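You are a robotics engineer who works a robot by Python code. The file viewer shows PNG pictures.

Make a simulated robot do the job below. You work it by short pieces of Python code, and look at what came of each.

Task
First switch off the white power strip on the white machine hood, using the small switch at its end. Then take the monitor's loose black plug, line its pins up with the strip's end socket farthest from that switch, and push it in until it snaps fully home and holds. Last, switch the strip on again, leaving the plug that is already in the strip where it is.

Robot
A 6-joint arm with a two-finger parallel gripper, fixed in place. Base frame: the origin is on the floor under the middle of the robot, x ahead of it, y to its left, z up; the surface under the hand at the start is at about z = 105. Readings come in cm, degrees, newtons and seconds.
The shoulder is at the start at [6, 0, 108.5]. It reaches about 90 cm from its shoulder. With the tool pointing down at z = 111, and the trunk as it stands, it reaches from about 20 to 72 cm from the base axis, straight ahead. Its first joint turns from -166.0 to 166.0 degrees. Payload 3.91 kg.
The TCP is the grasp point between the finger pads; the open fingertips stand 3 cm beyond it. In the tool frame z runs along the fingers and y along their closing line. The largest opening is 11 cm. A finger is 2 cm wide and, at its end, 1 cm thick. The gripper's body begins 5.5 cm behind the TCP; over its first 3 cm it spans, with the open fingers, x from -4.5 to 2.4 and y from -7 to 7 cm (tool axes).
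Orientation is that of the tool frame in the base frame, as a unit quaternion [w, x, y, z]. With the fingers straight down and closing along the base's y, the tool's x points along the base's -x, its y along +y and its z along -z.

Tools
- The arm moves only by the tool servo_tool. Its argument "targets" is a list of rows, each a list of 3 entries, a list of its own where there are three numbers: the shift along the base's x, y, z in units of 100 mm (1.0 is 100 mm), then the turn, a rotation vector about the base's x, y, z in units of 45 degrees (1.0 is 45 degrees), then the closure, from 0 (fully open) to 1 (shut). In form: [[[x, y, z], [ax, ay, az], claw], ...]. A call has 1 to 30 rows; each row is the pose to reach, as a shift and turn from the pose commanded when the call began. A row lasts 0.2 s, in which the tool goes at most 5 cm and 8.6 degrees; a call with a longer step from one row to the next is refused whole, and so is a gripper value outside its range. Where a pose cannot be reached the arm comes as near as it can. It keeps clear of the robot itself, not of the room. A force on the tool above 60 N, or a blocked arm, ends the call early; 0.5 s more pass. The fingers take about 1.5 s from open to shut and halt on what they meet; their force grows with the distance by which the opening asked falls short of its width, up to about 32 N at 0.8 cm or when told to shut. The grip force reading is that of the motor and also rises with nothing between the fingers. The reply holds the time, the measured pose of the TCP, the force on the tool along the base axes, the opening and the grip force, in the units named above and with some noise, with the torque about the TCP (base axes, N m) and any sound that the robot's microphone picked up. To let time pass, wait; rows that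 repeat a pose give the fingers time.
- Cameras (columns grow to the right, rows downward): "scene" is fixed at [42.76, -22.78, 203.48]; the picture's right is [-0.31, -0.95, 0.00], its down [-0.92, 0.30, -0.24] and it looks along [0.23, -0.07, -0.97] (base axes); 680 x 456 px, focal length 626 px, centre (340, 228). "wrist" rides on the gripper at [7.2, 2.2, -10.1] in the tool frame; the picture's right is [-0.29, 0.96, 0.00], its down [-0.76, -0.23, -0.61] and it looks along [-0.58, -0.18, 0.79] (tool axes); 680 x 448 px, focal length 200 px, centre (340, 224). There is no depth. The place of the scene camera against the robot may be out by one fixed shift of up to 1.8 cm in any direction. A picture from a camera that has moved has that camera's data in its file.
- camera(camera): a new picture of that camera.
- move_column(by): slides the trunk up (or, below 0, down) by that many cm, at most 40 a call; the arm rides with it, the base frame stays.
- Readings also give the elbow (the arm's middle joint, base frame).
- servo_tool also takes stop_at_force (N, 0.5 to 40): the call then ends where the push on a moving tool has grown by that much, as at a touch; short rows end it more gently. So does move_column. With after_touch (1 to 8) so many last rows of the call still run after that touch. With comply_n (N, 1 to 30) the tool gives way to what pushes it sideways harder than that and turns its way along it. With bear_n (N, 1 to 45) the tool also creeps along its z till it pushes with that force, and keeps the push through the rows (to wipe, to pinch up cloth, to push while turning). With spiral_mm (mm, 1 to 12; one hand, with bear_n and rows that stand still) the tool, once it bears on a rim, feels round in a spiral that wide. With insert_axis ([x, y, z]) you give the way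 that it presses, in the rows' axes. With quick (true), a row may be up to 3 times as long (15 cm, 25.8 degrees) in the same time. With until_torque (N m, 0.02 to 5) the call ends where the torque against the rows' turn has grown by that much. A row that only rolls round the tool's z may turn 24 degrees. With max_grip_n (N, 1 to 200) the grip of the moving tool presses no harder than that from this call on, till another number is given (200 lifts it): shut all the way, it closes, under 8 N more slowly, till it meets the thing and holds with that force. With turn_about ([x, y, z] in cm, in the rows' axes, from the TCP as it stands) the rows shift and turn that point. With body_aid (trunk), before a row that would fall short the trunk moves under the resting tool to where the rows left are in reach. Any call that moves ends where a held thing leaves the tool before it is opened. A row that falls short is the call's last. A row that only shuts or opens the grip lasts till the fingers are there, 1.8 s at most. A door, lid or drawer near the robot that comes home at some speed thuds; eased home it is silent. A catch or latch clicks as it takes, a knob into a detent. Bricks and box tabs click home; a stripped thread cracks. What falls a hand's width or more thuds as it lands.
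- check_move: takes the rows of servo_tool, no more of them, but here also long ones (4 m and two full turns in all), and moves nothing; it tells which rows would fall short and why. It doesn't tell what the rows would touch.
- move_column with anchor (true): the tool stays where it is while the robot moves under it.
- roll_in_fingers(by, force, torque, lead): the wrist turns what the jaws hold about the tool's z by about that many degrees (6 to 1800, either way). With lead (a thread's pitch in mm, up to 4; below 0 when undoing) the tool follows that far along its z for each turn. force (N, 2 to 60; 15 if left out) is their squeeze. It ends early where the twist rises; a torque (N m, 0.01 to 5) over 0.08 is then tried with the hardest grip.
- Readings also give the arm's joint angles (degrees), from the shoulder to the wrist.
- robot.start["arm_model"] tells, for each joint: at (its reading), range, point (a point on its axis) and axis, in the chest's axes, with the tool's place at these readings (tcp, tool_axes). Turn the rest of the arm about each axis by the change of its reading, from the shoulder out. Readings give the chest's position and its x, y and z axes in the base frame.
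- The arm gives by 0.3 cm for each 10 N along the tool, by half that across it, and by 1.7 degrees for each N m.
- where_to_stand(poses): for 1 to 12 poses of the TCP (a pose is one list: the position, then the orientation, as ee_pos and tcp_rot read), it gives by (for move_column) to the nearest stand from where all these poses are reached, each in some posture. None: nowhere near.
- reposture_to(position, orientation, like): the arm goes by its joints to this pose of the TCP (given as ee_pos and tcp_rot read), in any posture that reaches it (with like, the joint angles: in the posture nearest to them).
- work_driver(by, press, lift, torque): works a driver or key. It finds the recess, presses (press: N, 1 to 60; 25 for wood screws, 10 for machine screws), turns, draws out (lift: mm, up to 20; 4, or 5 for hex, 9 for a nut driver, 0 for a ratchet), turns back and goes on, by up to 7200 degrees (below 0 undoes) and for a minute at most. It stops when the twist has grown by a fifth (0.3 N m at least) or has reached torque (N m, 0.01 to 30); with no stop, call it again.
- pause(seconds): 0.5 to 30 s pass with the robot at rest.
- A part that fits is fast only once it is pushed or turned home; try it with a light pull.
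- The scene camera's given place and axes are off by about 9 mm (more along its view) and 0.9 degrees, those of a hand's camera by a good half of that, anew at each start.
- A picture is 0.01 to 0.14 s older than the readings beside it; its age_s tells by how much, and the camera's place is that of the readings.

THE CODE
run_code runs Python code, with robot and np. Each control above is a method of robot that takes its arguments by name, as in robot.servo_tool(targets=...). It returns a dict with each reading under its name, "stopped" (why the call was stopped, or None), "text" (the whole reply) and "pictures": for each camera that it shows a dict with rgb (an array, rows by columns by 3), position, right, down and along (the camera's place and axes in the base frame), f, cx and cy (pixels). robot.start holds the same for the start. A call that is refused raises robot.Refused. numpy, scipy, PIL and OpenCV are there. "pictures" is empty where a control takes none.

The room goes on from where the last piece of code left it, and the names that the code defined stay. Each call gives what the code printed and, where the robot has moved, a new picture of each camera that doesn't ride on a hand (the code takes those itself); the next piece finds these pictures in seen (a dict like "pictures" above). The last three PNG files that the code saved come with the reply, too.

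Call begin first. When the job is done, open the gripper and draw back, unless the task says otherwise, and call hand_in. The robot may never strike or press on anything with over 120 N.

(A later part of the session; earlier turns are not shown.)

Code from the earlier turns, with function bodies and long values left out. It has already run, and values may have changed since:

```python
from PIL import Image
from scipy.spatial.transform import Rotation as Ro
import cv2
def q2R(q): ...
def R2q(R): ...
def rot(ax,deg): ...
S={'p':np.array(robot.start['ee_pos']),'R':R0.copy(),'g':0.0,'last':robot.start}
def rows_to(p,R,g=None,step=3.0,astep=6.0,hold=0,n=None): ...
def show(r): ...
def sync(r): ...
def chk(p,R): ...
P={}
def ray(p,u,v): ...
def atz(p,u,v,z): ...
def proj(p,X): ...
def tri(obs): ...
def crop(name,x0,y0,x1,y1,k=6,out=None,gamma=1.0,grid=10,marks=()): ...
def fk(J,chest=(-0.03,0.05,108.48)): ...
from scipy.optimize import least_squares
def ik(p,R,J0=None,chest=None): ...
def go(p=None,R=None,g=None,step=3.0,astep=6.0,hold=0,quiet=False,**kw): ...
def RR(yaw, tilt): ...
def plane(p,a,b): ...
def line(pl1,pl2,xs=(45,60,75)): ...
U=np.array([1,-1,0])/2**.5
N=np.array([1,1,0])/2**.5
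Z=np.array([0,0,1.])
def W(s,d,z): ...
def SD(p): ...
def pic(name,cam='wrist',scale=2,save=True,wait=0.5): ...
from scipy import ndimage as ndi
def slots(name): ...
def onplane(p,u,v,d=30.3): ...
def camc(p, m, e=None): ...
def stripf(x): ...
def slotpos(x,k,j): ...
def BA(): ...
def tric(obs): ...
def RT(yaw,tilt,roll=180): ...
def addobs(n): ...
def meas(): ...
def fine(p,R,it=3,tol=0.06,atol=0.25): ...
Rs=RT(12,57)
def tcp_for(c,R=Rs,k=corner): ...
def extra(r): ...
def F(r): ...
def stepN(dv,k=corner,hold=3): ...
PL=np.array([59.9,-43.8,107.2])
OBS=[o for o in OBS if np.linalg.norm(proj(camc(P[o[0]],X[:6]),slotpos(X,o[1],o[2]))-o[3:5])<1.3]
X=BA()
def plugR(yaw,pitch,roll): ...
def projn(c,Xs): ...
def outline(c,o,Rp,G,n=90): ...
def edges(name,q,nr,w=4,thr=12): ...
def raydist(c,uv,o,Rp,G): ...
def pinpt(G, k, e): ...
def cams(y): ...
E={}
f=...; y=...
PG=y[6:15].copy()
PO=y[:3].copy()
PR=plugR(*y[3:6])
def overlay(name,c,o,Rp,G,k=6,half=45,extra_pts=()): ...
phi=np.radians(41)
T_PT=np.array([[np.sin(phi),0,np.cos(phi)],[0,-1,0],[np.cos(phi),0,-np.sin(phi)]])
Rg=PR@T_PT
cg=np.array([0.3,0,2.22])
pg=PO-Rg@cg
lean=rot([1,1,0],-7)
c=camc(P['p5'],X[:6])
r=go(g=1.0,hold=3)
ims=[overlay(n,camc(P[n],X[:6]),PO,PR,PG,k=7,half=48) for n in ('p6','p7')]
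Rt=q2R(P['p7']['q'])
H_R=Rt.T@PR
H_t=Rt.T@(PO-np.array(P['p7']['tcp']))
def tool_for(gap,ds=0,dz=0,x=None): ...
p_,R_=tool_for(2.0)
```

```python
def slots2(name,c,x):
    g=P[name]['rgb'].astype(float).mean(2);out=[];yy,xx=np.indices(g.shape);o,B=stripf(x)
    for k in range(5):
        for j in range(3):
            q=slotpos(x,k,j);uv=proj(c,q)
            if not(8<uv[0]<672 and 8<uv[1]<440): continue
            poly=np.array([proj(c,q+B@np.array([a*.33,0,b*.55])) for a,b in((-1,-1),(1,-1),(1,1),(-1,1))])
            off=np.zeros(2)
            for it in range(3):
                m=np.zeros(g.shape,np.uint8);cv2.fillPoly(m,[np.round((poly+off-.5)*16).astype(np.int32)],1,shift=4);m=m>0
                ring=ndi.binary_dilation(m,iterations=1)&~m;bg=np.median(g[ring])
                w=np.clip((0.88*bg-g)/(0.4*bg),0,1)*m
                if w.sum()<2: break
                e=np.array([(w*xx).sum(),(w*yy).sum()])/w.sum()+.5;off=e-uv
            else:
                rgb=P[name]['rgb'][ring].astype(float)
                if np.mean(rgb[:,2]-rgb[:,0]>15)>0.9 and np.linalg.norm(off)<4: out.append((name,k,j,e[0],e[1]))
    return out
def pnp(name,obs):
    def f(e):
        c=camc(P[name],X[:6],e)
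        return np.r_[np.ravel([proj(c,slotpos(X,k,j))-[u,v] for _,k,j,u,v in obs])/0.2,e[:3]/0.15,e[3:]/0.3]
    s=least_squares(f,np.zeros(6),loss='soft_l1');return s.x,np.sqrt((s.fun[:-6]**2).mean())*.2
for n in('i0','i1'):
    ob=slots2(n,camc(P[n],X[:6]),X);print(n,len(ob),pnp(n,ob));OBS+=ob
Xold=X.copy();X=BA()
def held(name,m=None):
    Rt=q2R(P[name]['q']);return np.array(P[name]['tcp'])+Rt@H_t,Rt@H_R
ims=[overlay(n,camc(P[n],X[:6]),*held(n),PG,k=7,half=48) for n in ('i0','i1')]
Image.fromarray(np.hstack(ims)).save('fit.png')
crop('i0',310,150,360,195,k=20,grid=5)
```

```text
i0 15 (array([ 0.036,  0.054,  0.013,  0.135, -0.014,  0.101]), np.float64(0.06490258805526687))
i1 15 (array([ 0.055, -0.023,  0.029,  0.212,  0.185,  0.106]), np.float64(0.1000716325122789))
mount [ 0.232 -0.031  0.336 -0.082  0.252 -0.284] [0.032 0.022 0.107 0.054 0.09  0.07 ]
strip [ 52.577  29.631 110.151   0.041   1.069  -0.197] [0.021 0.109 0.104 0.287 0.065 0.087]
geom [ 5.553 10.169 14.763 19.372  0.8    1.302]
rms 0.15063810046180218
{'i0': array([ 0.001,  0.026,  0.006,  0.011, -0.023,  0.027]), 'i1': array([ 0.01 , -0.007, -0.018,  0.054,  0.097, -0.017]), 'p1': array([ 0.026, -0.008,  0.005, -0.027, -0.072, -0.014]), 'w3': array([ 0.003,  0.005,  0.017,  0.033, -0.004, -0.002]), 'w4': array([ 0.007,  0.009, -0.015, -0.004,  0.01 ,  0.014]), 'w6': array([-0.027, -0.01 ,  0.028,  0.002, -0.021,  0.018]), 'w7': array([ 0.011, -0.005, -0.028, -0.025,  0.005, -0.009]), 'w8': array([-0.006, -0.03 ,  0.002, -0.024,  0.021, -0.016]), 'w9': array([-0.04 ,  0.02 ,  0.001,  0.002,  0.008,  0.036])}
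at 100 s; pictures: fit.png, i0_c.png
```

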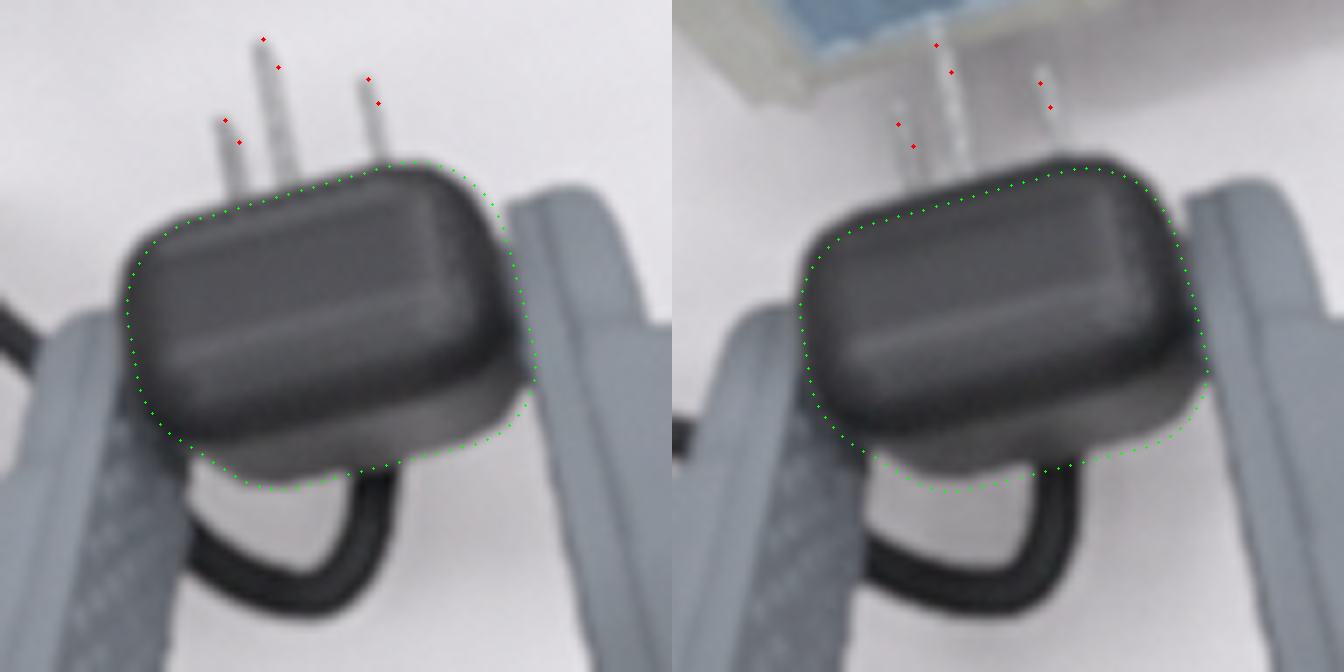

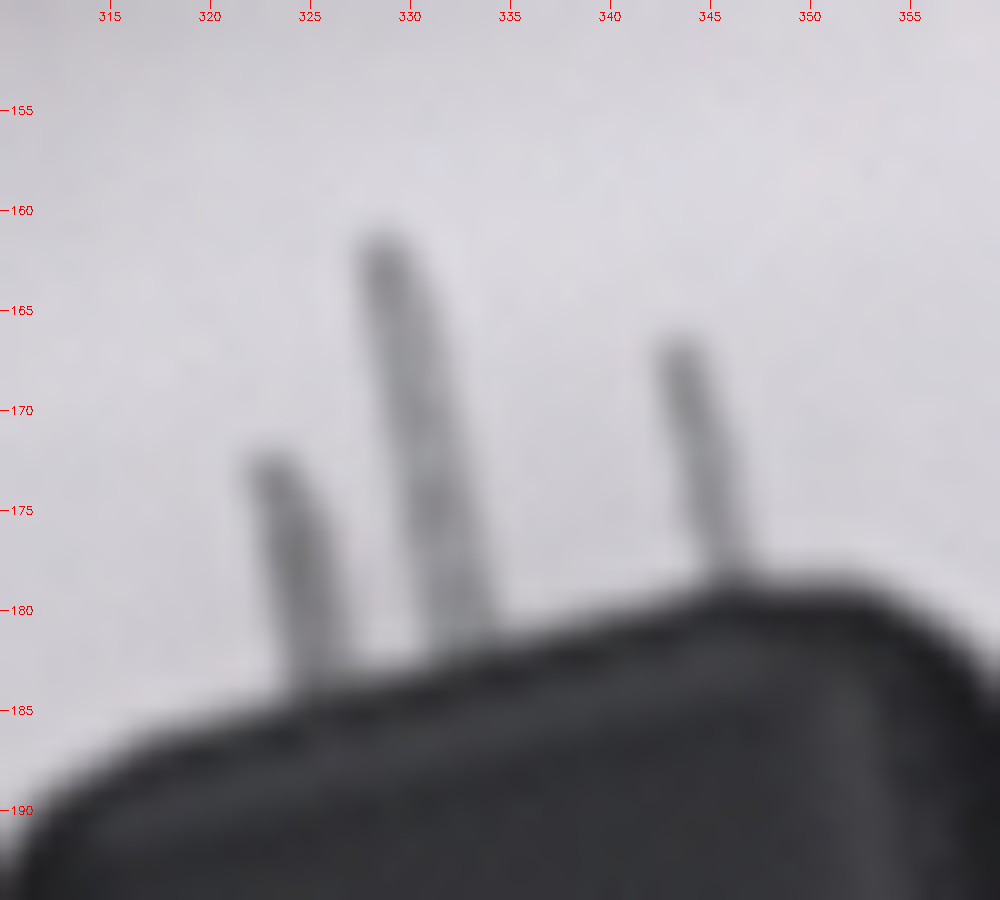

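```python
L=[];Rs_=[]
for n,p in P.items():
    if 'q' in p and not n.startswith('s'):
        Rt=q2R(p['q']);L.append(Rt.T@(p['position']-np.array(p['tcp'])));Rs_.append(Rt.T@np.array([p['right'],p['down'],p['along']]).T)
L=np.array(L);CR=Ro.from_matrix(np.array(Rs_)).mean();print(L.mean(0),L.std(0),np.degrees((Ro.from_matrix(np.array(Rs_))*CR.inv()).as_rotvec()).std(0))
CT=L.mean(0);CR=CR.as_matrix()
def toolcam():
    Rc=Ro.from_rotvec(np.radians(X[3:6])).as_matrix()@CR
    return dict(position=CT+X[:3],right=Rc[:,0],down=Rc[:,1],along=Rc[:,2],f=200.4,cx=340.,cy=224.)
def toolpose(c):  # tool pose from a corrected world camera
    t=toolcam();Rw=np.array([c['right'],c['down'],c['along']]).T@np.array([t['right'],t['down'],t['along']]);return c['position']-Rw@t['position'],Rw
names=['p1','p2','p3','p4','p5','p6']
y=np.r_[y[:15],np.zeros(18)]
for it,w in enumerate([4,2.5]):
    C=cams(y)
    for n in names: E[n]=edges(n,*outline(C[n],y[:3],plugR(*y[3:6]),y[6:15]),w=w)
    s=least_squares(f,y,loss='cauchy');y=s.x;print(y[:15],np.median(np.abs(s.fun)))
print(y[15:].reshape(-1,3))
PG=y[6:15].copy();PO=y[:3].copy();PR=plugR(*y[3:6])
for c in (cams(y)['p6'],camc(P['p7'],X[:6])):
    t,Rt=toolpose(c);print('in hand',Rt.T@(PO-t),np.degrees(Ro.from_matrix((Rt.T@PR)@T_PT).as_rotvec()))
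H0t=Rt.T@(PO-t);H0R=Rt.T@PR
def fithand(name,pins,t0,R0_,st=(0.08,0.08,0.08),sr=(1.0,2.0,1.0)):
    c=toolcam();z=np.zeros(6)
    pose=lambda z:(t0+z[:3],Ro.from_rotvec(np.radians(z[3:])).as_matrix()@R0_)
    for w in(3,2):
        e=edges(name,*outline(c,*pose(z),PG,n=120),w=w,thr=18)
        def g(z):
            o,R=pose(z)
            return np.concatenate([raydist(c,e,o,R,PG)/0.5]+[(proj(c,o+R@pinpt(PG,k,1))-[u+.5,v+.5])/0.3 for k,u,v in pins]+[z[:3]/st,z[3:]/sr])
        s=least_squares(g,z,loss='cauchy');z=s.x
    print(name,'dz',z,len(e),np.sqrt(np.diag(np.linalg.inv(s.jac.T@s.jac))));return pose(z)
fithand('p7',[],H0t,H0R);fithand('p7',[],H0t,H0R,st=(1,1,1),sr=(10,10,10))
pins=[(0,328.4,161.0),(1,322.7,172.0),(2,343.3,166.2)]
fithand('i0',pins,H0t,H0R,st=(1,1,1),sr=(10,10,10))
H_t,H_R=fithand('i0',pins,H0t,H0R)
ims=[overlay(n,toolcam(),H_t,H_R,PG,k=7,half=48) for n in ('i0','i1')]
Image.fromarray(np.hstack(ims)).save('fit.png')
def rel(name):
    ob=slots2(name,camc(P[name],X[:6]),X);e,rm=pnp(name,ob)
    t,Rt=toolpose(camc(P[name],X[:6],e));o,B=stripf(X)
    tip=B.T@(t+Rt@(H_t+H_R@np.array([PG[4],0,(PG[6]+PG[7])/2]))-o)-[0,0,X[17]/2]
    Rp=np.array([B[:,1],-B[:,0],B[:,2]]).T
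    er=np.degrees(Ro.from_matrix(Rt@H_R@Rp.T).as_rotvec())
    print(name,len(ob),'e',e,'tip (s,d,z)',tip,'rot',SD(er));return tip,er
rel('i1')
```

```text
[  7.229   2.16  -10.079] [0.094 0.104 0.066] [0.08  0.069 0.069]
[ 59.206 -43.39  107.334  22.161  36.454   4.2     1.13    1.827   1.828
   0.86    2.805   2.798   0.811  -0.519   0.284] 0.28026969052002737
[ 59.203 -43.386 107.332  22.086  36.47    4.109   1.132   1.828   1.825
   0.862   2.799   2.796   0.807  -0.52    0.286] 0.3205348203683356
[[ 0.123 -0.078  0.   ]
 [-0.031  0.024  0.094]
 [ 0.106 -0.009  0.025]
 [ 0.002  0.011  0.   ]
 [ 0.012 -0.024 -0.018]
 [-0.028  0.018 -0.063]]
in hand [0.357 0.051 2.287] [-0.089 -0.205  0.07 ]
in hand [0.353 0.028 2.346] [-0.097 -0.303  0.069]
p7 dz [ 0.006 -0.058 -0.013 -0.784 -0.067  0.092] 85 [0.028 0.012 0.05  0.573 0.609 0.495]
p7 dz [ 0.02  -0.055 -0.039 -1.102  0.155  0.014] 85 [0.041 0.014 0.073 0.602 0.818 0.569]
i0 dz [ 0.051 -0.041 -0.062 -0.751 -0.212 -0.217] 102 [0.023 0.01  0.042 0.468 0.458 0.487]
i0 dz [ 0.044 -0.041 -0.05  -0.652 -0.32  -0.156] 102 [0.023 0.01  0.042 0.45  0.499 0.453]
i1 15 e [ 0.014 -0.023 -0.006  0.089  0.124  0.006] tip (s,d,z) [-0.018 -1.857  0.142] rot [-0.805 -0.635 -0.969]
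at 100 s; pictures: fit.png
```

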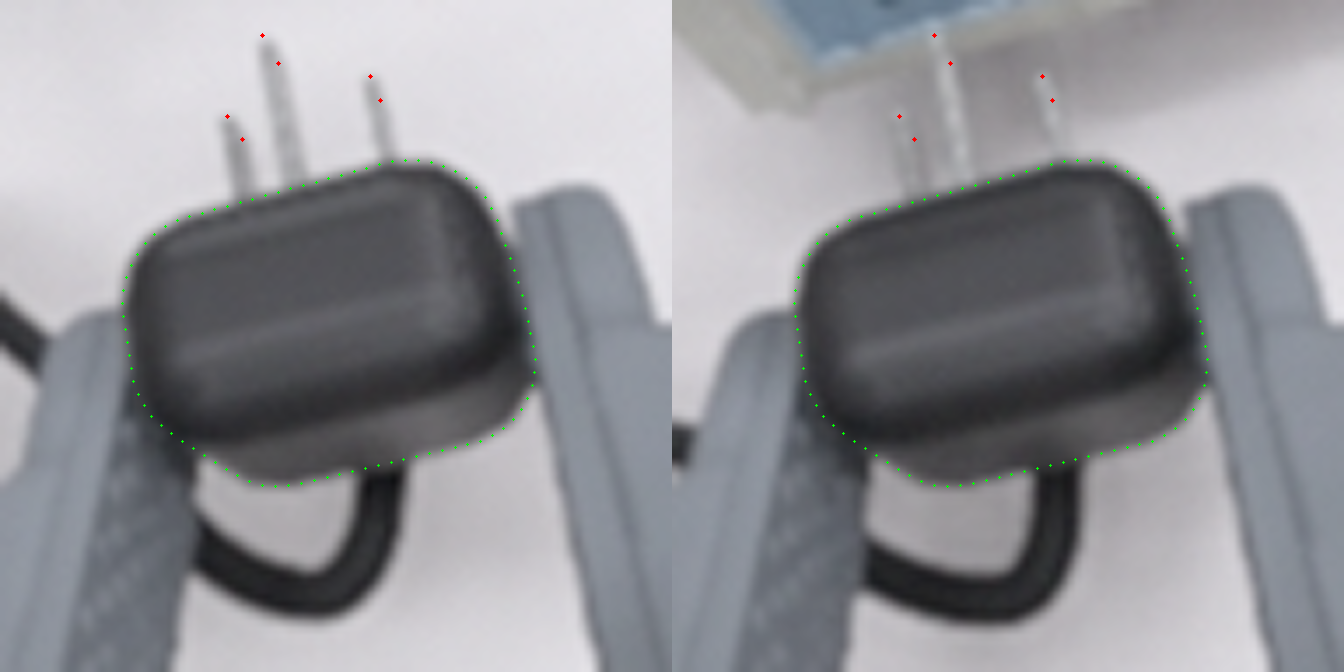

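```python
def tipk(): return H_t+H_R@np.array([PG[4],0,(PG[6]+PG[7])/2])
def correct(tip,er,gap,gain=1.0,rg=1.0,**kw):
    o,B=stripf(X);k=tipk()
    Rn=Ro.from_rotvec(-rg*np.radians(er)).as_matrix()@S['R']
    tp=S['p']+S['R']@k+B@np.array([-gain*tip[0],-gap-tip[1],-gain*tip[2]])
    return go(tp-Rn@k,Rn,step=0.3,hold=2,quiet=True,**kw)
tip,er=rel('i1')
correct(tip,er,0.9);pic('i2',save=False);tip,er=rel('i2')
correct(tip,er,0.45,0.8,0.7,stop_at_force=4);pic('i3',save=False);tip,er=rel('i3')
show(S['last'])
crop('i3',295,130,385,230,k=10,grid=10)
```

```text
i1 15 e [ 0.014 -0.023 -0.006  0.089  0.124  0.006] tip (s,d,z) [-0.018 -1.857  0.142] rot [-0.805 -0.635 -0.969]
i2 14 e [-0.065 -0.009  0.1    0.016 -0.038  0.013] tip (s,d,z) [ 0.038 -1.004  0.129] rot [ 0.027 -0.199  0.002]
i3 12 e [-0.078  0.039  0.081  0.153  0.006 -0.11 ] tip (s,d,z) [-0.01  -0.442 -0.023] rot [ 0.03  -0.23  -0.003]
t 103.4 pos [54.46, -20.05, 111.75] F [0.7, -0.2, -0.2] T [-0.03, 0.01, -0.02] w 3.71 31.6 J [39.8, 40.1, 0.0, 79.3, 54.6, 68.9, 70.6] elb [22.16, -13.59, 143.98] stop None
   >> mean force: [0.51, -0.4, -0.01]
at 103 s; pictures: scene, i3_c.png
```

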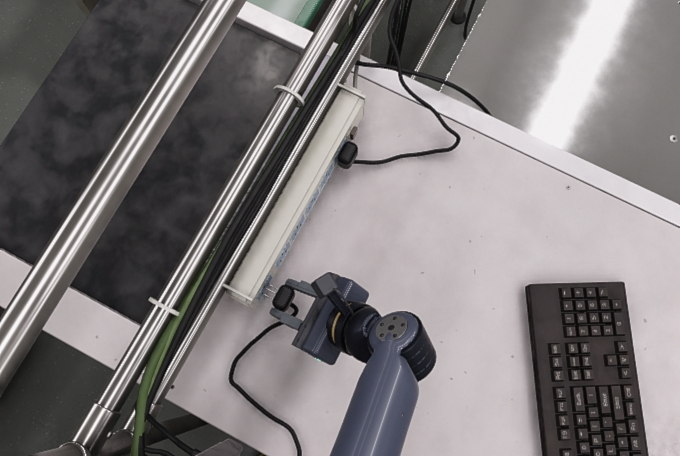

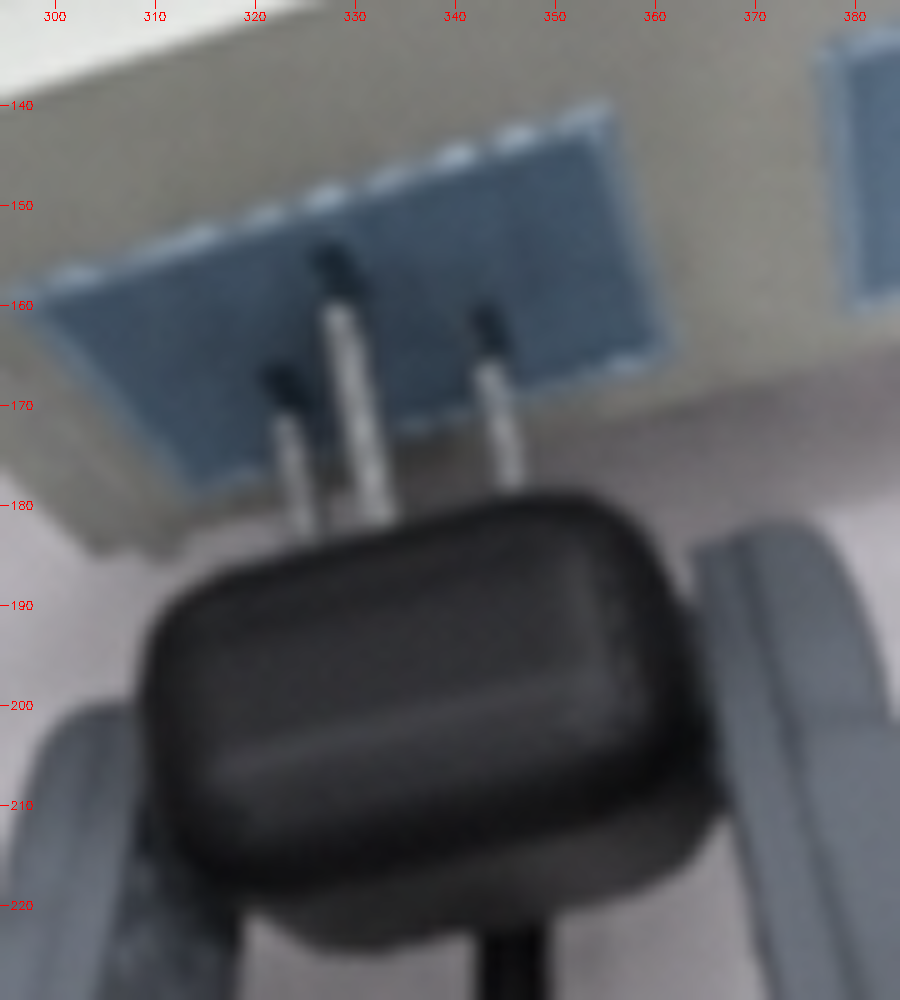

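```python
o,B=stripf(X);A=B[:,1]
print('socket',SD(o+B@[0,0,X[17]/2]))
r=stepN(A*0.0,tipk())
for i in range(6):
    r=stepN(A*0.15,tipk())
    if np.linalg.norm(F(r))>5 or extra(r): break
pic('i4',save=False,wait=0);rel('i4')
crop('i4',295,130,385,230,k=10,grid=10)
```

```text
socket [ 52.589  29.63  110.802]
pt [ 52.651  29.136 110.705] cmd [ 52.55   29.151 110.59 ] F [ 0.651  0.113 -0.54 ] T [-0.057  0.014 -0.01 ] []
pt [ 52.601  29.256 110.675] cmd [ 52.55   29.301 110.59 ] F [ 0.375  0.148 -0.4  ] T [-0.042 -0.014  0.   ] []
pt [ 52.707  29.377 110.625] cmd [ 52.551  29.451 110.59 ] F [ 0.728  0.007 -0.25 ] T [-0.057 -0.057 -0.03 ] []
pt [ 52.614  29.481 110.609] cmd [ 52.551  29.601 110.59 ] F [-0.049 -1.393 -0.5  ] T [-0.071 -0.042 -0.03 ] []
pt [ 52.605  29.493 110.619] cmd [ 52.552  29.751 110.59 ] F [ 0.198 -4.568 -1.3  ] T [-0.163 -0.021  0.   ] []
pt [ 52.627  29.492 110.612] cmd [ 52.552  29.901 110.59 ] F [ 0.955 -6.484 -1.45 ] T [-0.212 -0.014 -0.04 ] []
i4 10 e [ 0.047 -0.005  0.136  0.104 -0.011 -0.08 ] tip (s,d,z) [ 0.061 -0.07  -0.062] rot [-0.244  0.027 -0.035]
at 109 s; pictures: scene, i4_c.png
```

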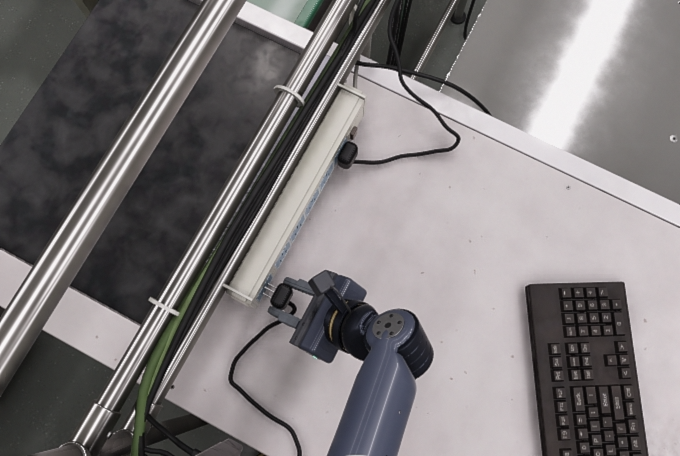

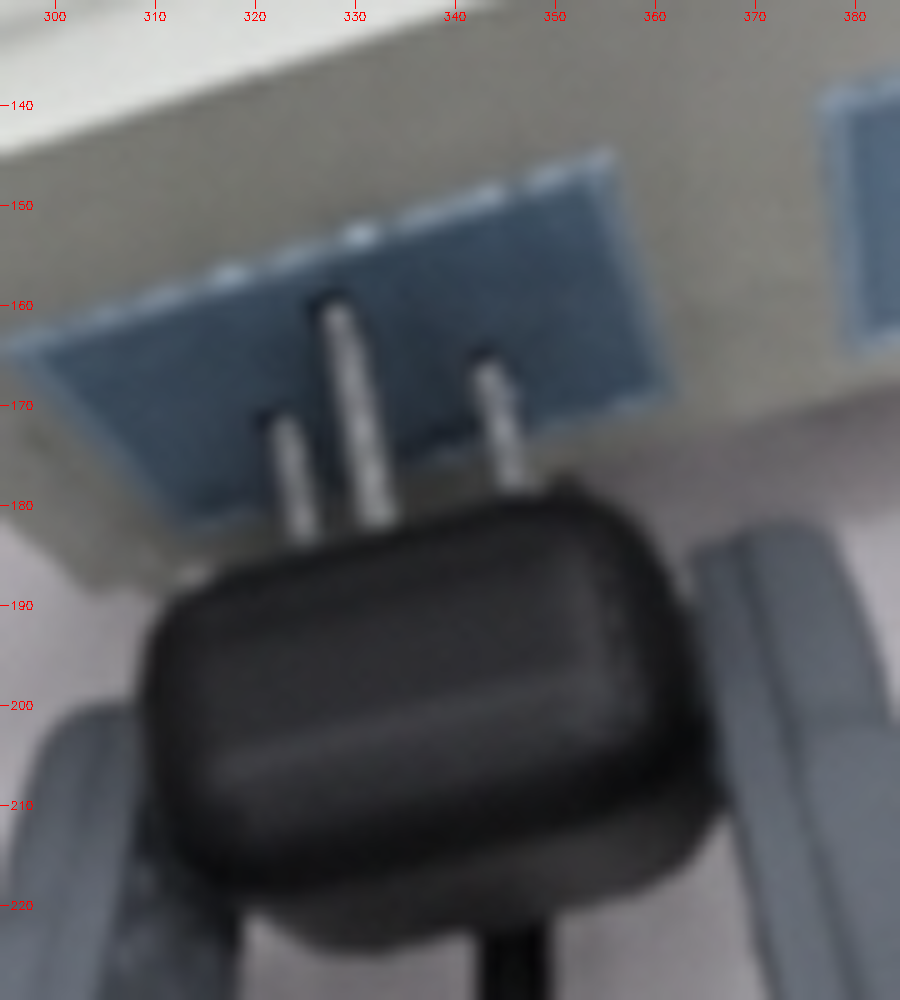

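```python
r=stepN(-A*0.2,tipk())
r=stepN(Z*0.08-U*0.05,tipk())
for i in range(4):
    pm,Rm=meas()
    if SD(pm+Rm@tipk())[1]>29.6: break
    r=stepN(Z*0.06,tipk())
pic('i5',save=False,wait=0);rel('i5')
crop('i5',295,130,385,230,k=10,grid=10)
```

```text
pt [ 52.608  29.488 110.628] cmd [ 52.552  29.701 110.59 ] F [ 0.311 -4.78  -1.42 ] T [-0.191 -0.049 -0.02 ] []
pt [ 52.616  29.495 110.636] cmd [ 52.502  29.701 110.67 ] F [ 1.626 -5.289 -1.07 ] T [-0.156 -0.042 -0.11 ] []
pt [ 52.621  29.741 110.843] cmd [ 52.502  29.701 110.73 ] F [ 1.471  0.297 -0.56 ] T [-0.064 -0.035 -0.05 ] []
i5 10 e [ 0.051 -0.045  0.064  0.024 -0.083  0.015] tip (s,d,z) [-0.027  0.211  0.112] rot [ 0.123 -0.062 -0.133]
at 112 s; pictures: scene, i5_c.png
```

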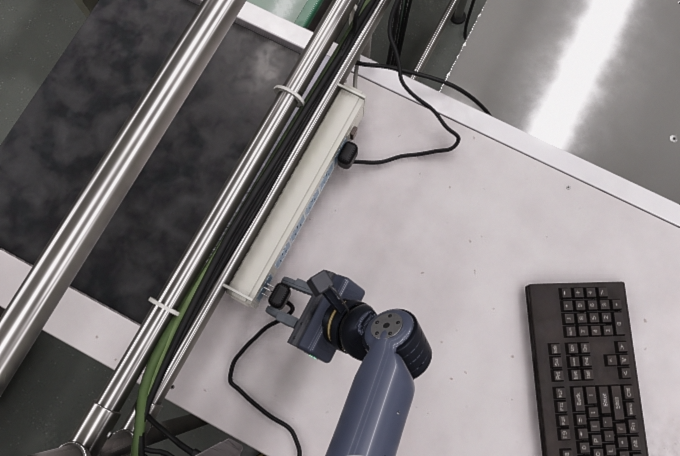

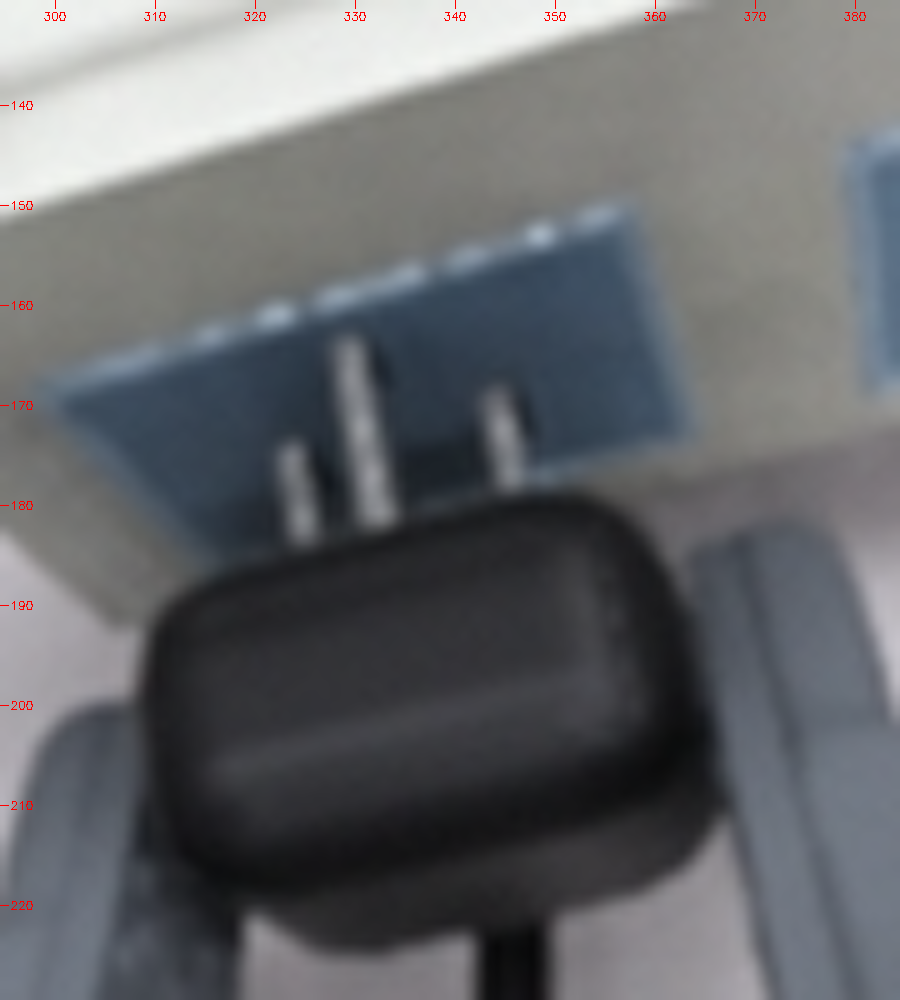

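```python
r=S['last']
for i in range(16):
    f_=F(r)
    lat=U*np.clip((f_[0]-0.5)*0.02,-.05,.05)+Z*np.clip((f_[2]+0.3)*0.015,-.05,.05)
    r=stepN(A*0.17+lat,tipk())
    if np.linalg.norm(F(r))>22 or extra(r): break
print(r['grip_width'])
pic('i6',save=False,wait=0);rel('i6')
crop('i6',295,140,385,240,k=10,grid=10,gamma=0.7)
```

```text
pt [ 52.667  29.802 110.82 ] cmd [ 52.522  29.871 110.726] F [ 2.072 -0.969 -0.99 ] T [-0.106 -0.064 -0.09 ] []
pt [ 52.669  29.84  110.822] cmd [ 52.554  30.041 110.716] F [ 1.039 -3.627 -0.98 ] T [-0.078 -0.106  0.   ] []
pt [ 52.679  29.851 110.836] cmd [ 52.565  30.211 110.706] F [ 1.259 -5.487  0.29 ] T [-0.064 -0.12  -0.04 ] []
t 115.1 pos [55.0, -19.51, 111.92] F [-4.9, -5.9, 0.5] T [-0.12, -0.02, 0.02] w 3.71 31.1 J [38.7, 40.1, 0.0, 78.8, 54.7, 68.4, 71.6] elb [22.46, -13.13, 144.16] stop None
   >> mean force: [-5.04, -5.54, -0.23]
   >> joints allow a turn about the tool's z of: [100.0, -240.0]
   err 0.51 0.3
pt [ 52.643  29.899 110.87 ] cmd [ 52.581  30.381 110.715] F [ 0.354 -7.481 -0.23 ] T [-0.071 -0.099  0.02 ] []
pt [ 52.711  30.116 110.791] cmd [ 52.579  30.551 110.716] F [ 1.054 -8.931 -1.32 ] T [-0.191 -0.134 -0.01 ] []
pt [ 52.737  30.374 110.728] cmd [ 52.59   30.721 110.701] F [-0.141 -6.053  0.09 ] T [-0.085 -0.085 -0.02 ] []
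pt [ 52.72   30.422 110.719] cmd [ 52.578  30.891 110.707] F [ 0.75  -9.263  0.21 ] T [-0.078 -0.191 -0.01 ] []
t 118.7 pos [55.44, -19.19, 111.8] F [-7.3, -9.3, -1.5] T [-0.31, 0.05, -0.02] w 3.71 31.8 J [38.0, 40.0, 0.0, 78.9, 54.6, 67.6, 72.2] elb [22.71, -13.14, 143.97] stop None
   >> mean force: [-8.01, -9.61, -1.75]
   >> joints allow a turn about the tool's z of: [100.0, -240.0]
   err 0.64 0.46
pt [ 52.739  30.432 110.732] cmd [ 52.584  31.061 110.715] F [  1.131 -12.459  -1.75 ] T [-0.255 -0.184 -0.02 ] []
t 119.6 pos [55.52, -19.04, 111.88] F [-9.3, -11.1, -2.4] T [-0.39, 0.04, -0.02] w 3.71 31.8 J [37.8, 40.0, 0.0, 78.8, 54.4, 67.5, 72.4] elb [22.67, -12.86, 144.11] stop None
   >> mean force: [-10.44, -11.38, -2.11]
   >> joints allow a turn about the tool's z of: [100.0, -240.0]
   err 0.65 0.56
pt [ 52.693  30.592 110.8  ] cmd [ 52.597  31.231 110.693] F [  0.665 -15.429  -2.11 ] T [-0.304 -0.247 -0.02 ] []
t 120.5 pos [55.48, -19.08, 111.94] F [-13.1, -13.6, -2.1] T [-0.42, 0.08, -0.03] w 3.71 31.4 J [37.7, 39.9, 0.0, 78.7, 54.3, 67.4, 72.6] elb [22.67, -12.86, 144.11] stop None
   >> mean force: [-12.77, -13.32, -2.39]
   >> joints allow a turn about the tool's z of: [100.0, -240.0]
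   err 0.89 0.62
pt [ 52.686  30.533 110.847] cmd [ 52.601  31.401 110.666] F [  0.389 -18.448  -2.39 ] T [-0.354 -0.24  -0.03 ] []
t 121.4 pos [55.52, -19.06, 111.94] F [-15.0, -14.4, -1.2] T [-0.38, 0.07, 0.06] w 3.71 31.7 J [37.6, 40.1, 0.0, 78.5, 54.3, 67.5, 72.5] elb [22.97, -13.03, 143.96] stop None
   >> mean force: [-15.43, -14.05, -0.94]
   >> joints allow a turn about the tool's z of: [100.0, -240.0]
   err 1.02 0.61
pt [ 52.688  30.574 110.841] cmd [ 52.599  31.571 110.635] F [ -0.976 -20.846  -0.94 ] T [-0.318 -0.219  0.06 ] []
t 122.3 pos [55.57, -18.87, 111.88] F [-15.4, -16.9, -1.4] T [-0.43, 0.06, 0.0] w 3.71 31.9 J [37.5, 39.9, 0.0, 78.8, 54.4, 67.1, 72.6] elb [22.81, -12.8, 144.1] stop None
   >> mean force: [-14.79, -16.48, -0.8]
   >> joints allow a turn about the tool's z of: [100.0, -240.0]
   err 1.01 0.62
pt [ 52.606  30.747 110.795] cmd [ 52.57   31.741 110.625] F [  1.195 -22.111  -0.8  ] T [-0.346 -0.262  0.   ] []
3.71
i6 10 e [ 0.035  0.052  0.11   0.114 -0.034 -0.088] tip (s,d,z) [0.025 1.092 0.163] rot [-0.563 -0.318 -0.188]
at 122 s; pictures: scene, i6_c.png
```

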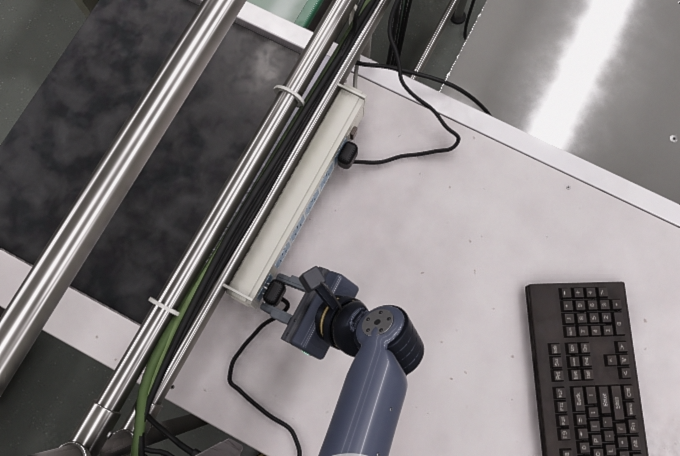

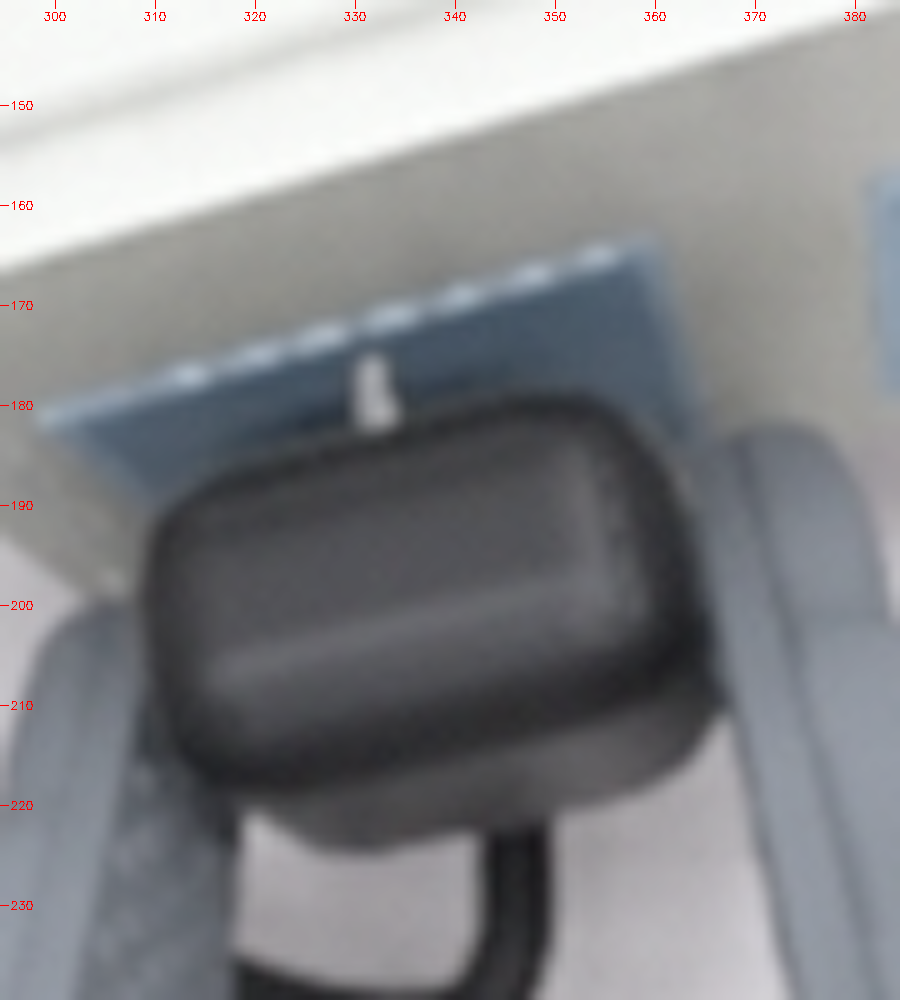

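```python
def stepN(dv,k,hold=3):
    p=S['p']+dv
    r=robot.servo_tool(targets=rows_to(p,S['R'],hold=hold)); S['last']=r
    if r['stopped']: sync(r); print('STOP',r['stopped'])
    else: S['p']=p
    pm,Rm=meas()
    print('pt',SD(pm+Rm@k),'cmd',SD(S['p']+S['R']@k),'F',F(r),'T',SD(r['torque']),r['grip_width'],extra(r))
    return r
for i in range(10):
    f_=F(r)
    lat=U*np.clip((f_[0]-0.5)*0.02,-.05,.05)+Z*np.clip((f_[2]+0.3)*0.015,-.05,.05)
    r=stepN(A*0.15+lat,tipk())
    if np.linalg.norm(F(r))>36 or extra(r): break
pic('i7',save=False,wait=0);rel('i7')
crop('i7',295,140,385,240,k=10,grid=10,gamma=0.7)
```

```text
pt [ 52.562  31.13  110.811] cmd [ 52.585  31.891 110.618] F [ -0.516 -18.59   -0.5  ] T [-0.29  -0.233  0.02 ] 3.71 ['heard: snap']
i7 10 e [-0.039  0.025  0.02   0.07  -0.05  -0.088] tip (s,d,z) [0.04  1.55  0.132] rot [-0.465 -0.409 -0.035]
at 123 s; pictures: scene, i7_c.png
```

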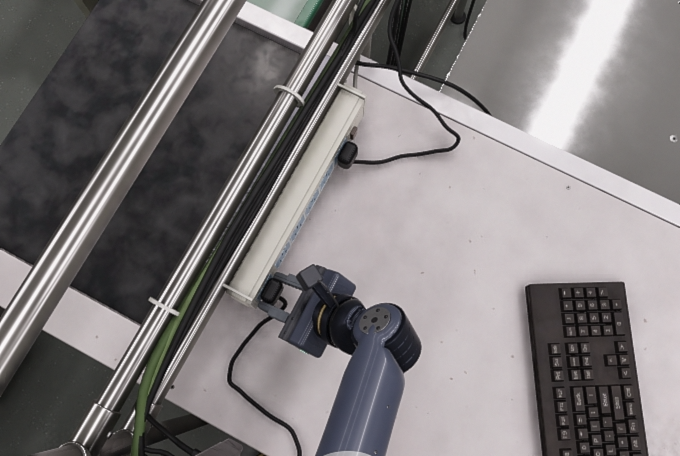

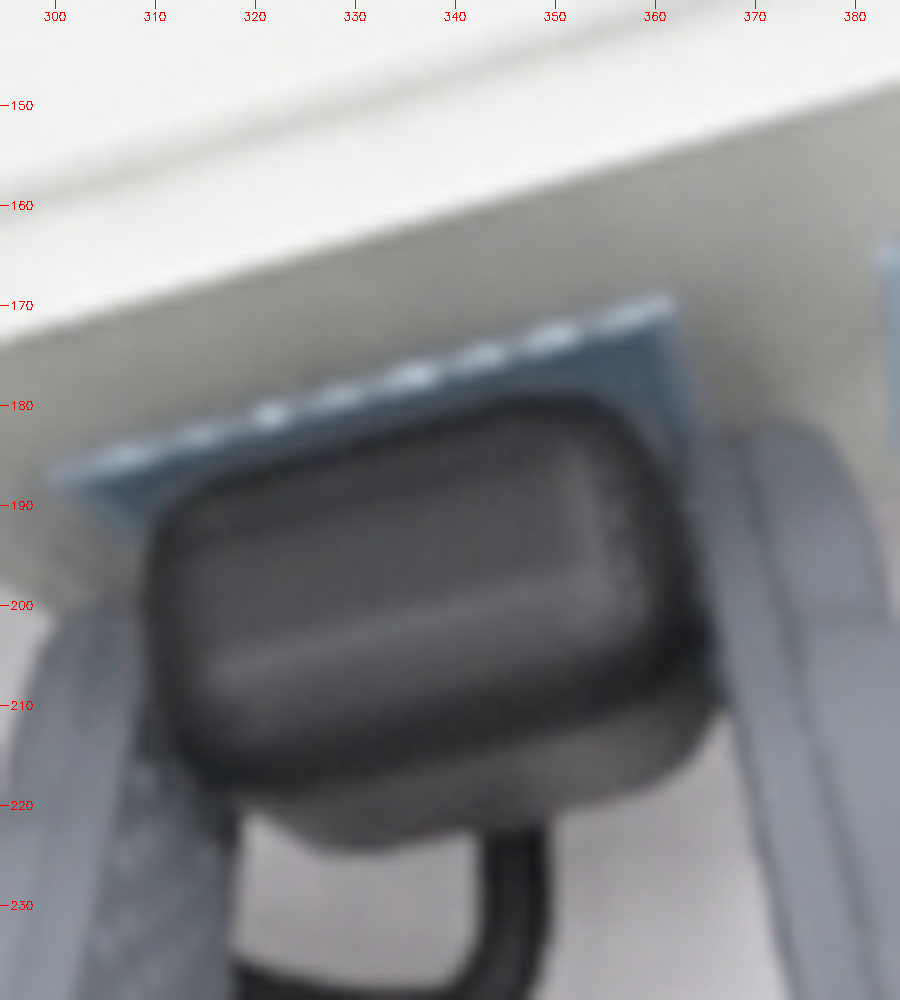

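```python
for i in range(3):
    r=stepN(A*0.15,tipk())
pic('i8',save=False,wait=0);rel('i8')
r=stepN(-A*0.5,tipk());r=stepN(-A*0.4,tipk())
for i in range(6):
    r=stepN(-A*0.12,tipk())
    if F(r)[1]>2.5: break
pic('i9',save=False,wait=0);rel('i9')
```

```text
pt [ 52.555  31.137 110.821] cmd [ 52.585  32.041 110.618] F [  0.191 -20.301  -0.41 ] T [-0.304 -0.247  0.06 ] 3.71 []
pt [ 52.555  31.137 110.821] cmd [ 52.586  32.191 110.618] F [ -0.488 -23.554   0.89 ] T [-0.318 -0.233  0.03 ] 3.71 []
pt [ 52.555  31.137 110.821] cmd [ 52.586  32.341 110.618] F [  0.156 -25.541   0.7  ] T [-0.297 -0.212  0.08 ] 3.71 []
i8 10 e [-0.043  0.051 -0.008 -0.007 -0.104 -0.13 ] tip (s,d,z) [0.046 1.569 0.102] rot [-0.535 -0.519 -0.159]
pt [ 52.555  31.137 110.821] cmd [ 52.584  31.841 110.618] F [  1.153 -15.959   1.63 ] T [-0.346 -0.262  0.   ] 3.71 []
pt [ 52.565  31.139 110.811] cmd [ 52.583  31.441 110.617] F [-0.318 -9.129  2.25 ] T [-0.262 -0.247 -0.06 ] 3.71 []
pt [ 52.566  31.133 110.804] cmd [ 52.583  31.321 110.617] F [ 0.205 -4.405  2.96 ] T [-0.177 -0.276 -0.05 ] 3.71 []
pt [ 52.555  31.131 110.827] cmd [ 52.582  31.201 110.617] F [ 2.602 -2.828  3.44 ] T [-0.184 -0.269  0.02 ] 3.71 []
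pt [ 52.555  31.131 110.817] cmd [ 52.582  31.081 110.617] F [ 1.754 -1.216  3.27 ] T [-0.127 -0.255 -0.12 ] 3.71 []
pt [ 52.59   31.129 110.831] cmd [ 52.581  30.961 110.617] F [1.824 3.663 3.46 ] T [-0.021 -0.276 -0.1  ] 3.71 []
i9 10 e [ 0.045  0.053  0.027  0.016 -0.14  -0.157] tip (s,d,z) [0.043 1.555 0.12 ] rot [ 0.241 -0.55  -0.151]
at 131 s; pictures: scene
```

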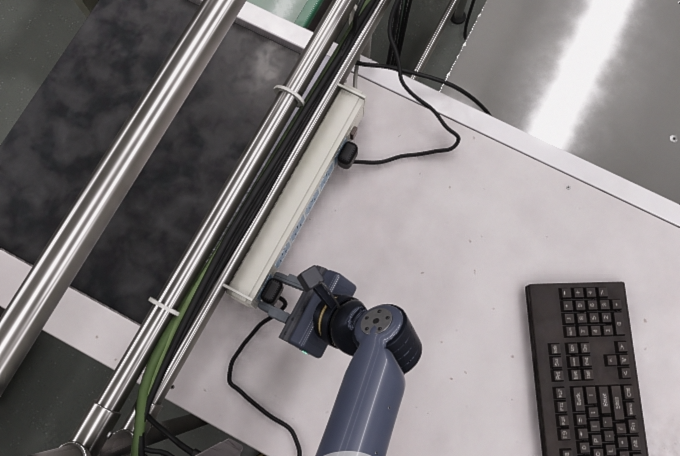

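```python
r=stepN(A*0.1+Z*0.15+U*0.03,tipk())
r=go(g=1-4.3/11,hold=4)
zt=S['R'][:,2]
r=go(S['p']-zt*1.0,step=0.25,hold=1,stop_at_force=5)
r=go(g=0.5,quiet=True)
r=go(S['p']-zt*4.0,step=0.8,hold=1)
pic('d1')
c=camc(P['d1'],X[:6]);o,B=stripf(X)
Rp=np.array([B[:,1],-B[:,0],B[:,2]]).T;oc=o+B@np.array([0,-PG[0],-PG[7]])
ob=slots2('d1',c,X);e,_=pnp('d1',ob)
Image.fromarray(overlay('d1',camc(P['d1'],X[:6],e),oc,Rp,PG,k=9,half=50)).save('fit.png')
```

```text
pt [ 52.565  31.125 110.815] cmd [ 52.612  31.061 110.767] F [0.255 1.032 1.71 ] T [-0.007 -0.262 -0.02 ] 3.71 []
t 133.6 pos [55.84, -18.71, 111.88] F [-0.3, -0.5, 0.5] T [0.01, -0.01, -0.04] w 4.31 0.1 J [37.5, 40.3, 0.0, 78.5, 54.9, 67.7, 72.5] elb [23.04, -12.96, 144.34] stop None
   >> mean force: [0.25, 0.04, 0.38]
   >> joints allow a turn about the tool's z of: [100.0, -240.0]
   err 0.07 0.4
t 135.0 pos [55.32, -19.26, 112.57] F [-0.5, -0.8, 0.8] T [0.04, 0.0, 0.0] w 4.31 0.1 J [38.4, 39.6, 0.0, 78.3, 54.4, 68.8, 72.9] elb [22.35, -13.02, 144.42] stop None
   >> joints allow a turn about the tool's z of: [100.0, -240.0]
   err 0.11 0.4
t 137.2 pos [53.07, -21.29, 115.08] F [-0.7, -0.5, -0.5] T [0.03, -0.03, -0.02] w 5.5 0.1 J [42.0, 37.1, 0.0, 77.3, 52.5, 73.5, 73.8] elb [20.63, -13.23, 145.25] stop None
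   >> joints allow a turn about the tool's z of: [90.0, -240.0]
   err 0.22 0.39
at 138 s; pictures: scene, d1.png, fit.png
```

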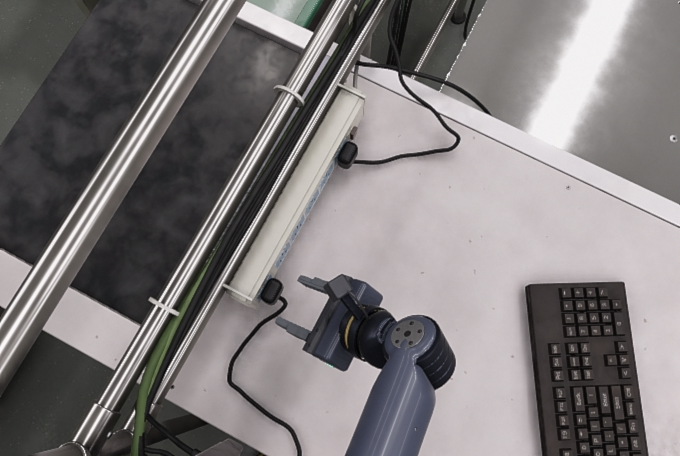

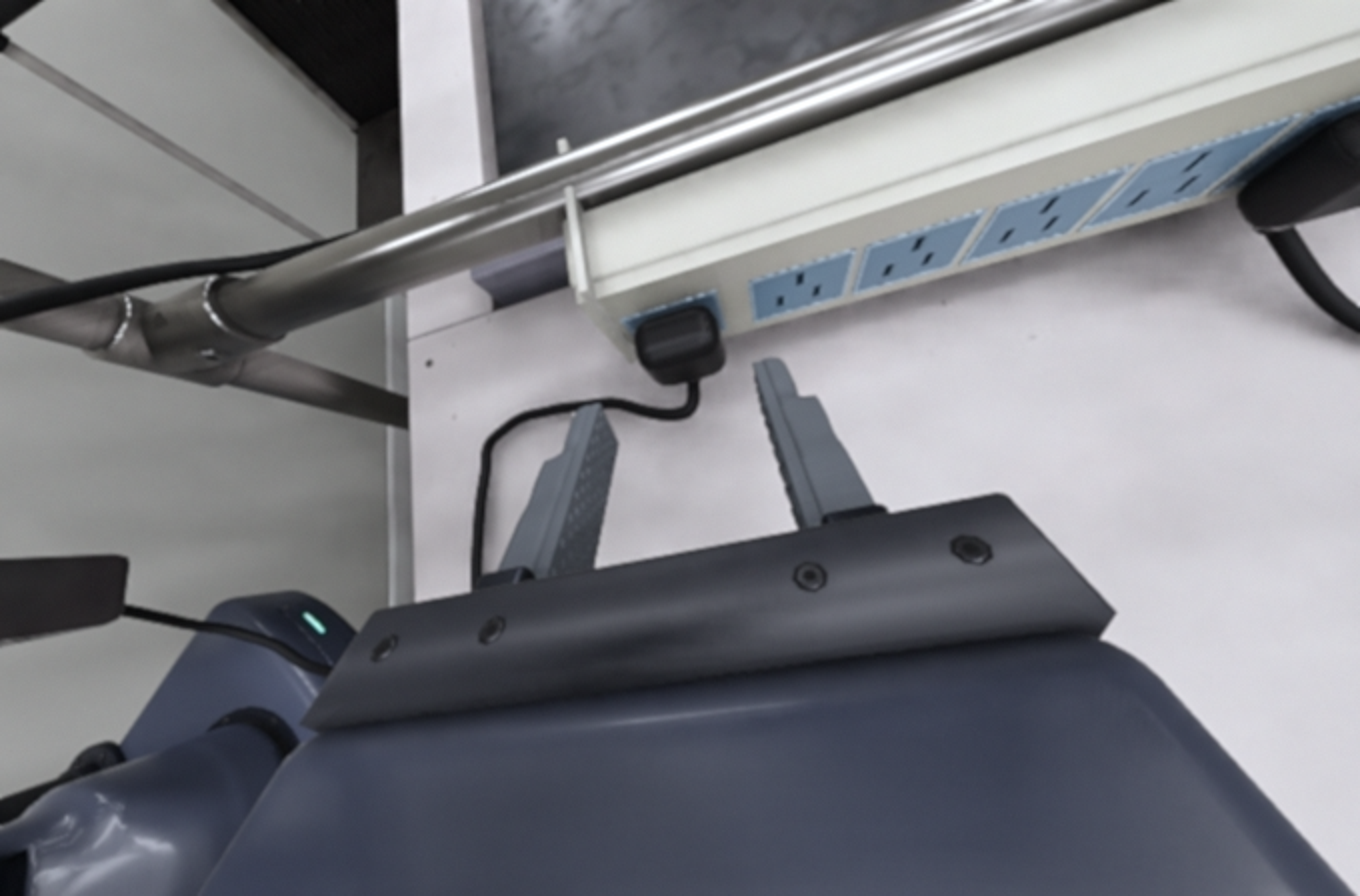

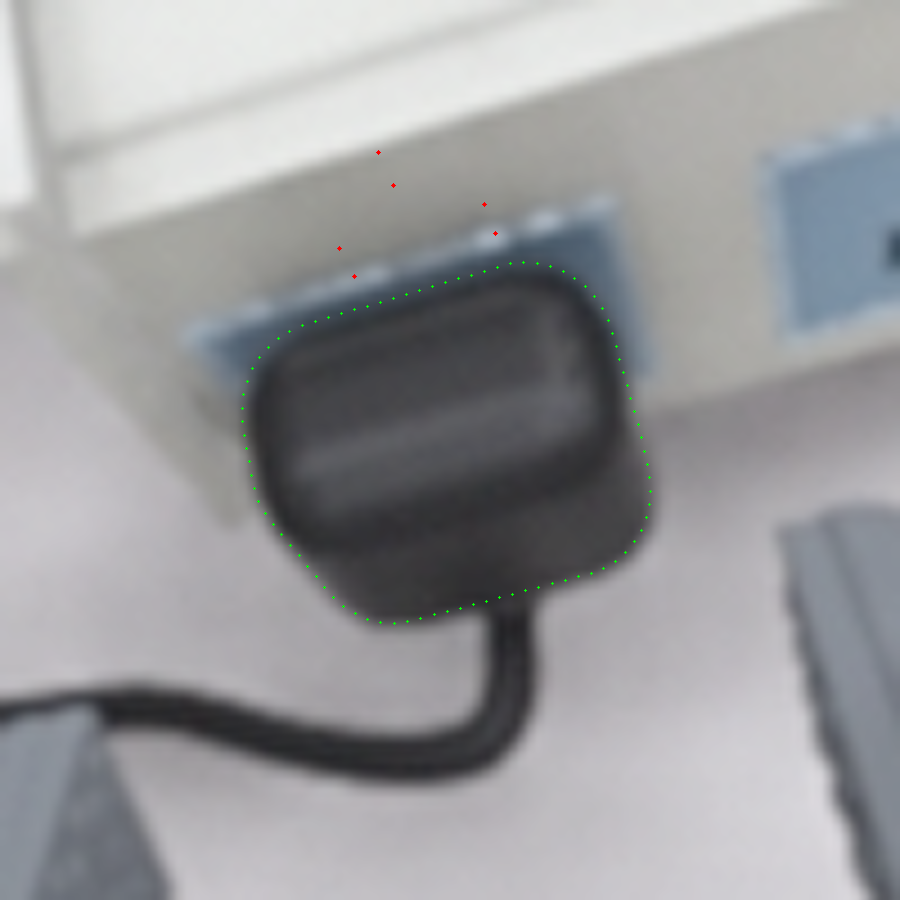

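```python
go(W(60,19,117),RT(35,45),quiet=True)
go(g=1.0,quiet=True)
go(W(73,19,116.5),RT(12,48),quiet=True)
go(W(80,22,113.3),RT(8,50),step=1.5,hold=2)
fine(np.array(P['w9']['tcp']),q2R(P['w9']['q']),it=1)
pic('w14',save=False)
p_=tcp_for(W(80.3,27.6,110.45))
go(p_+np.array([0,0,0.8])-N*1.0,Rs,step=1.0,hold=1,quiet=True)
go(p_,Rs,step=0.5,hold=2,stop_at_force=5)
fine(p_,Rs,it=2)
pic('w15',save=False)
a=P['w12']['rgb'][140:250,270:370];b=P['w15']['rgb'][140:250,270:370]
Image.fromarray(cv2.resize(np.hstack([a,b]),None,fx=7,fy=7,interpolation=cv2.INTER_CUBIC)).save('cmp.png')
```

```text
t 143.6 pos [71.94, -41.08, 113.5] F [0.5, -1.3, 0.0] T [0.01, -0.03, -0.04] w 0.0 24.8 J [40.7, 68.6, 0.0, 22.5, 42.1, 58.7, 118.7] elb [30.74, -21.17, 130.24] stop None
   >> mean force: [0.19, -0.15, -0.2]
   >> joints allow a turn about the tool's z of: [50.0, -290.0]
   err 0.28 0.26
fine err [ 0.078 -0.007 -0.11 ] [-0.34   0.489  0.112] cmd off [ 0.158  0.166 -0.148]
t 146.9 pos [73.74, -38.57, 111.41] F [-0.9, 0.1, 0.1] T [-0.02, 0.05, 0.04] w 0.0 25.6 J [39.7, 69.4, 0.0, 28.1, 54.5, 54.1, 106.4] elb [31.19, -21.04, 129.95] stop None
   >> mean force: [0.39, -0.19, -0.16]
   >> joints allow a turn about the tool's z of: [60.0, -270.0]
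   err 0.12 0.41
fine err [-0.104 -0.134 -0.008] [0.191 0.066 0.091] cmd off [ 0.012 -0.099 -0.052]
at 149 s; pictures: scene, cmp.png
```

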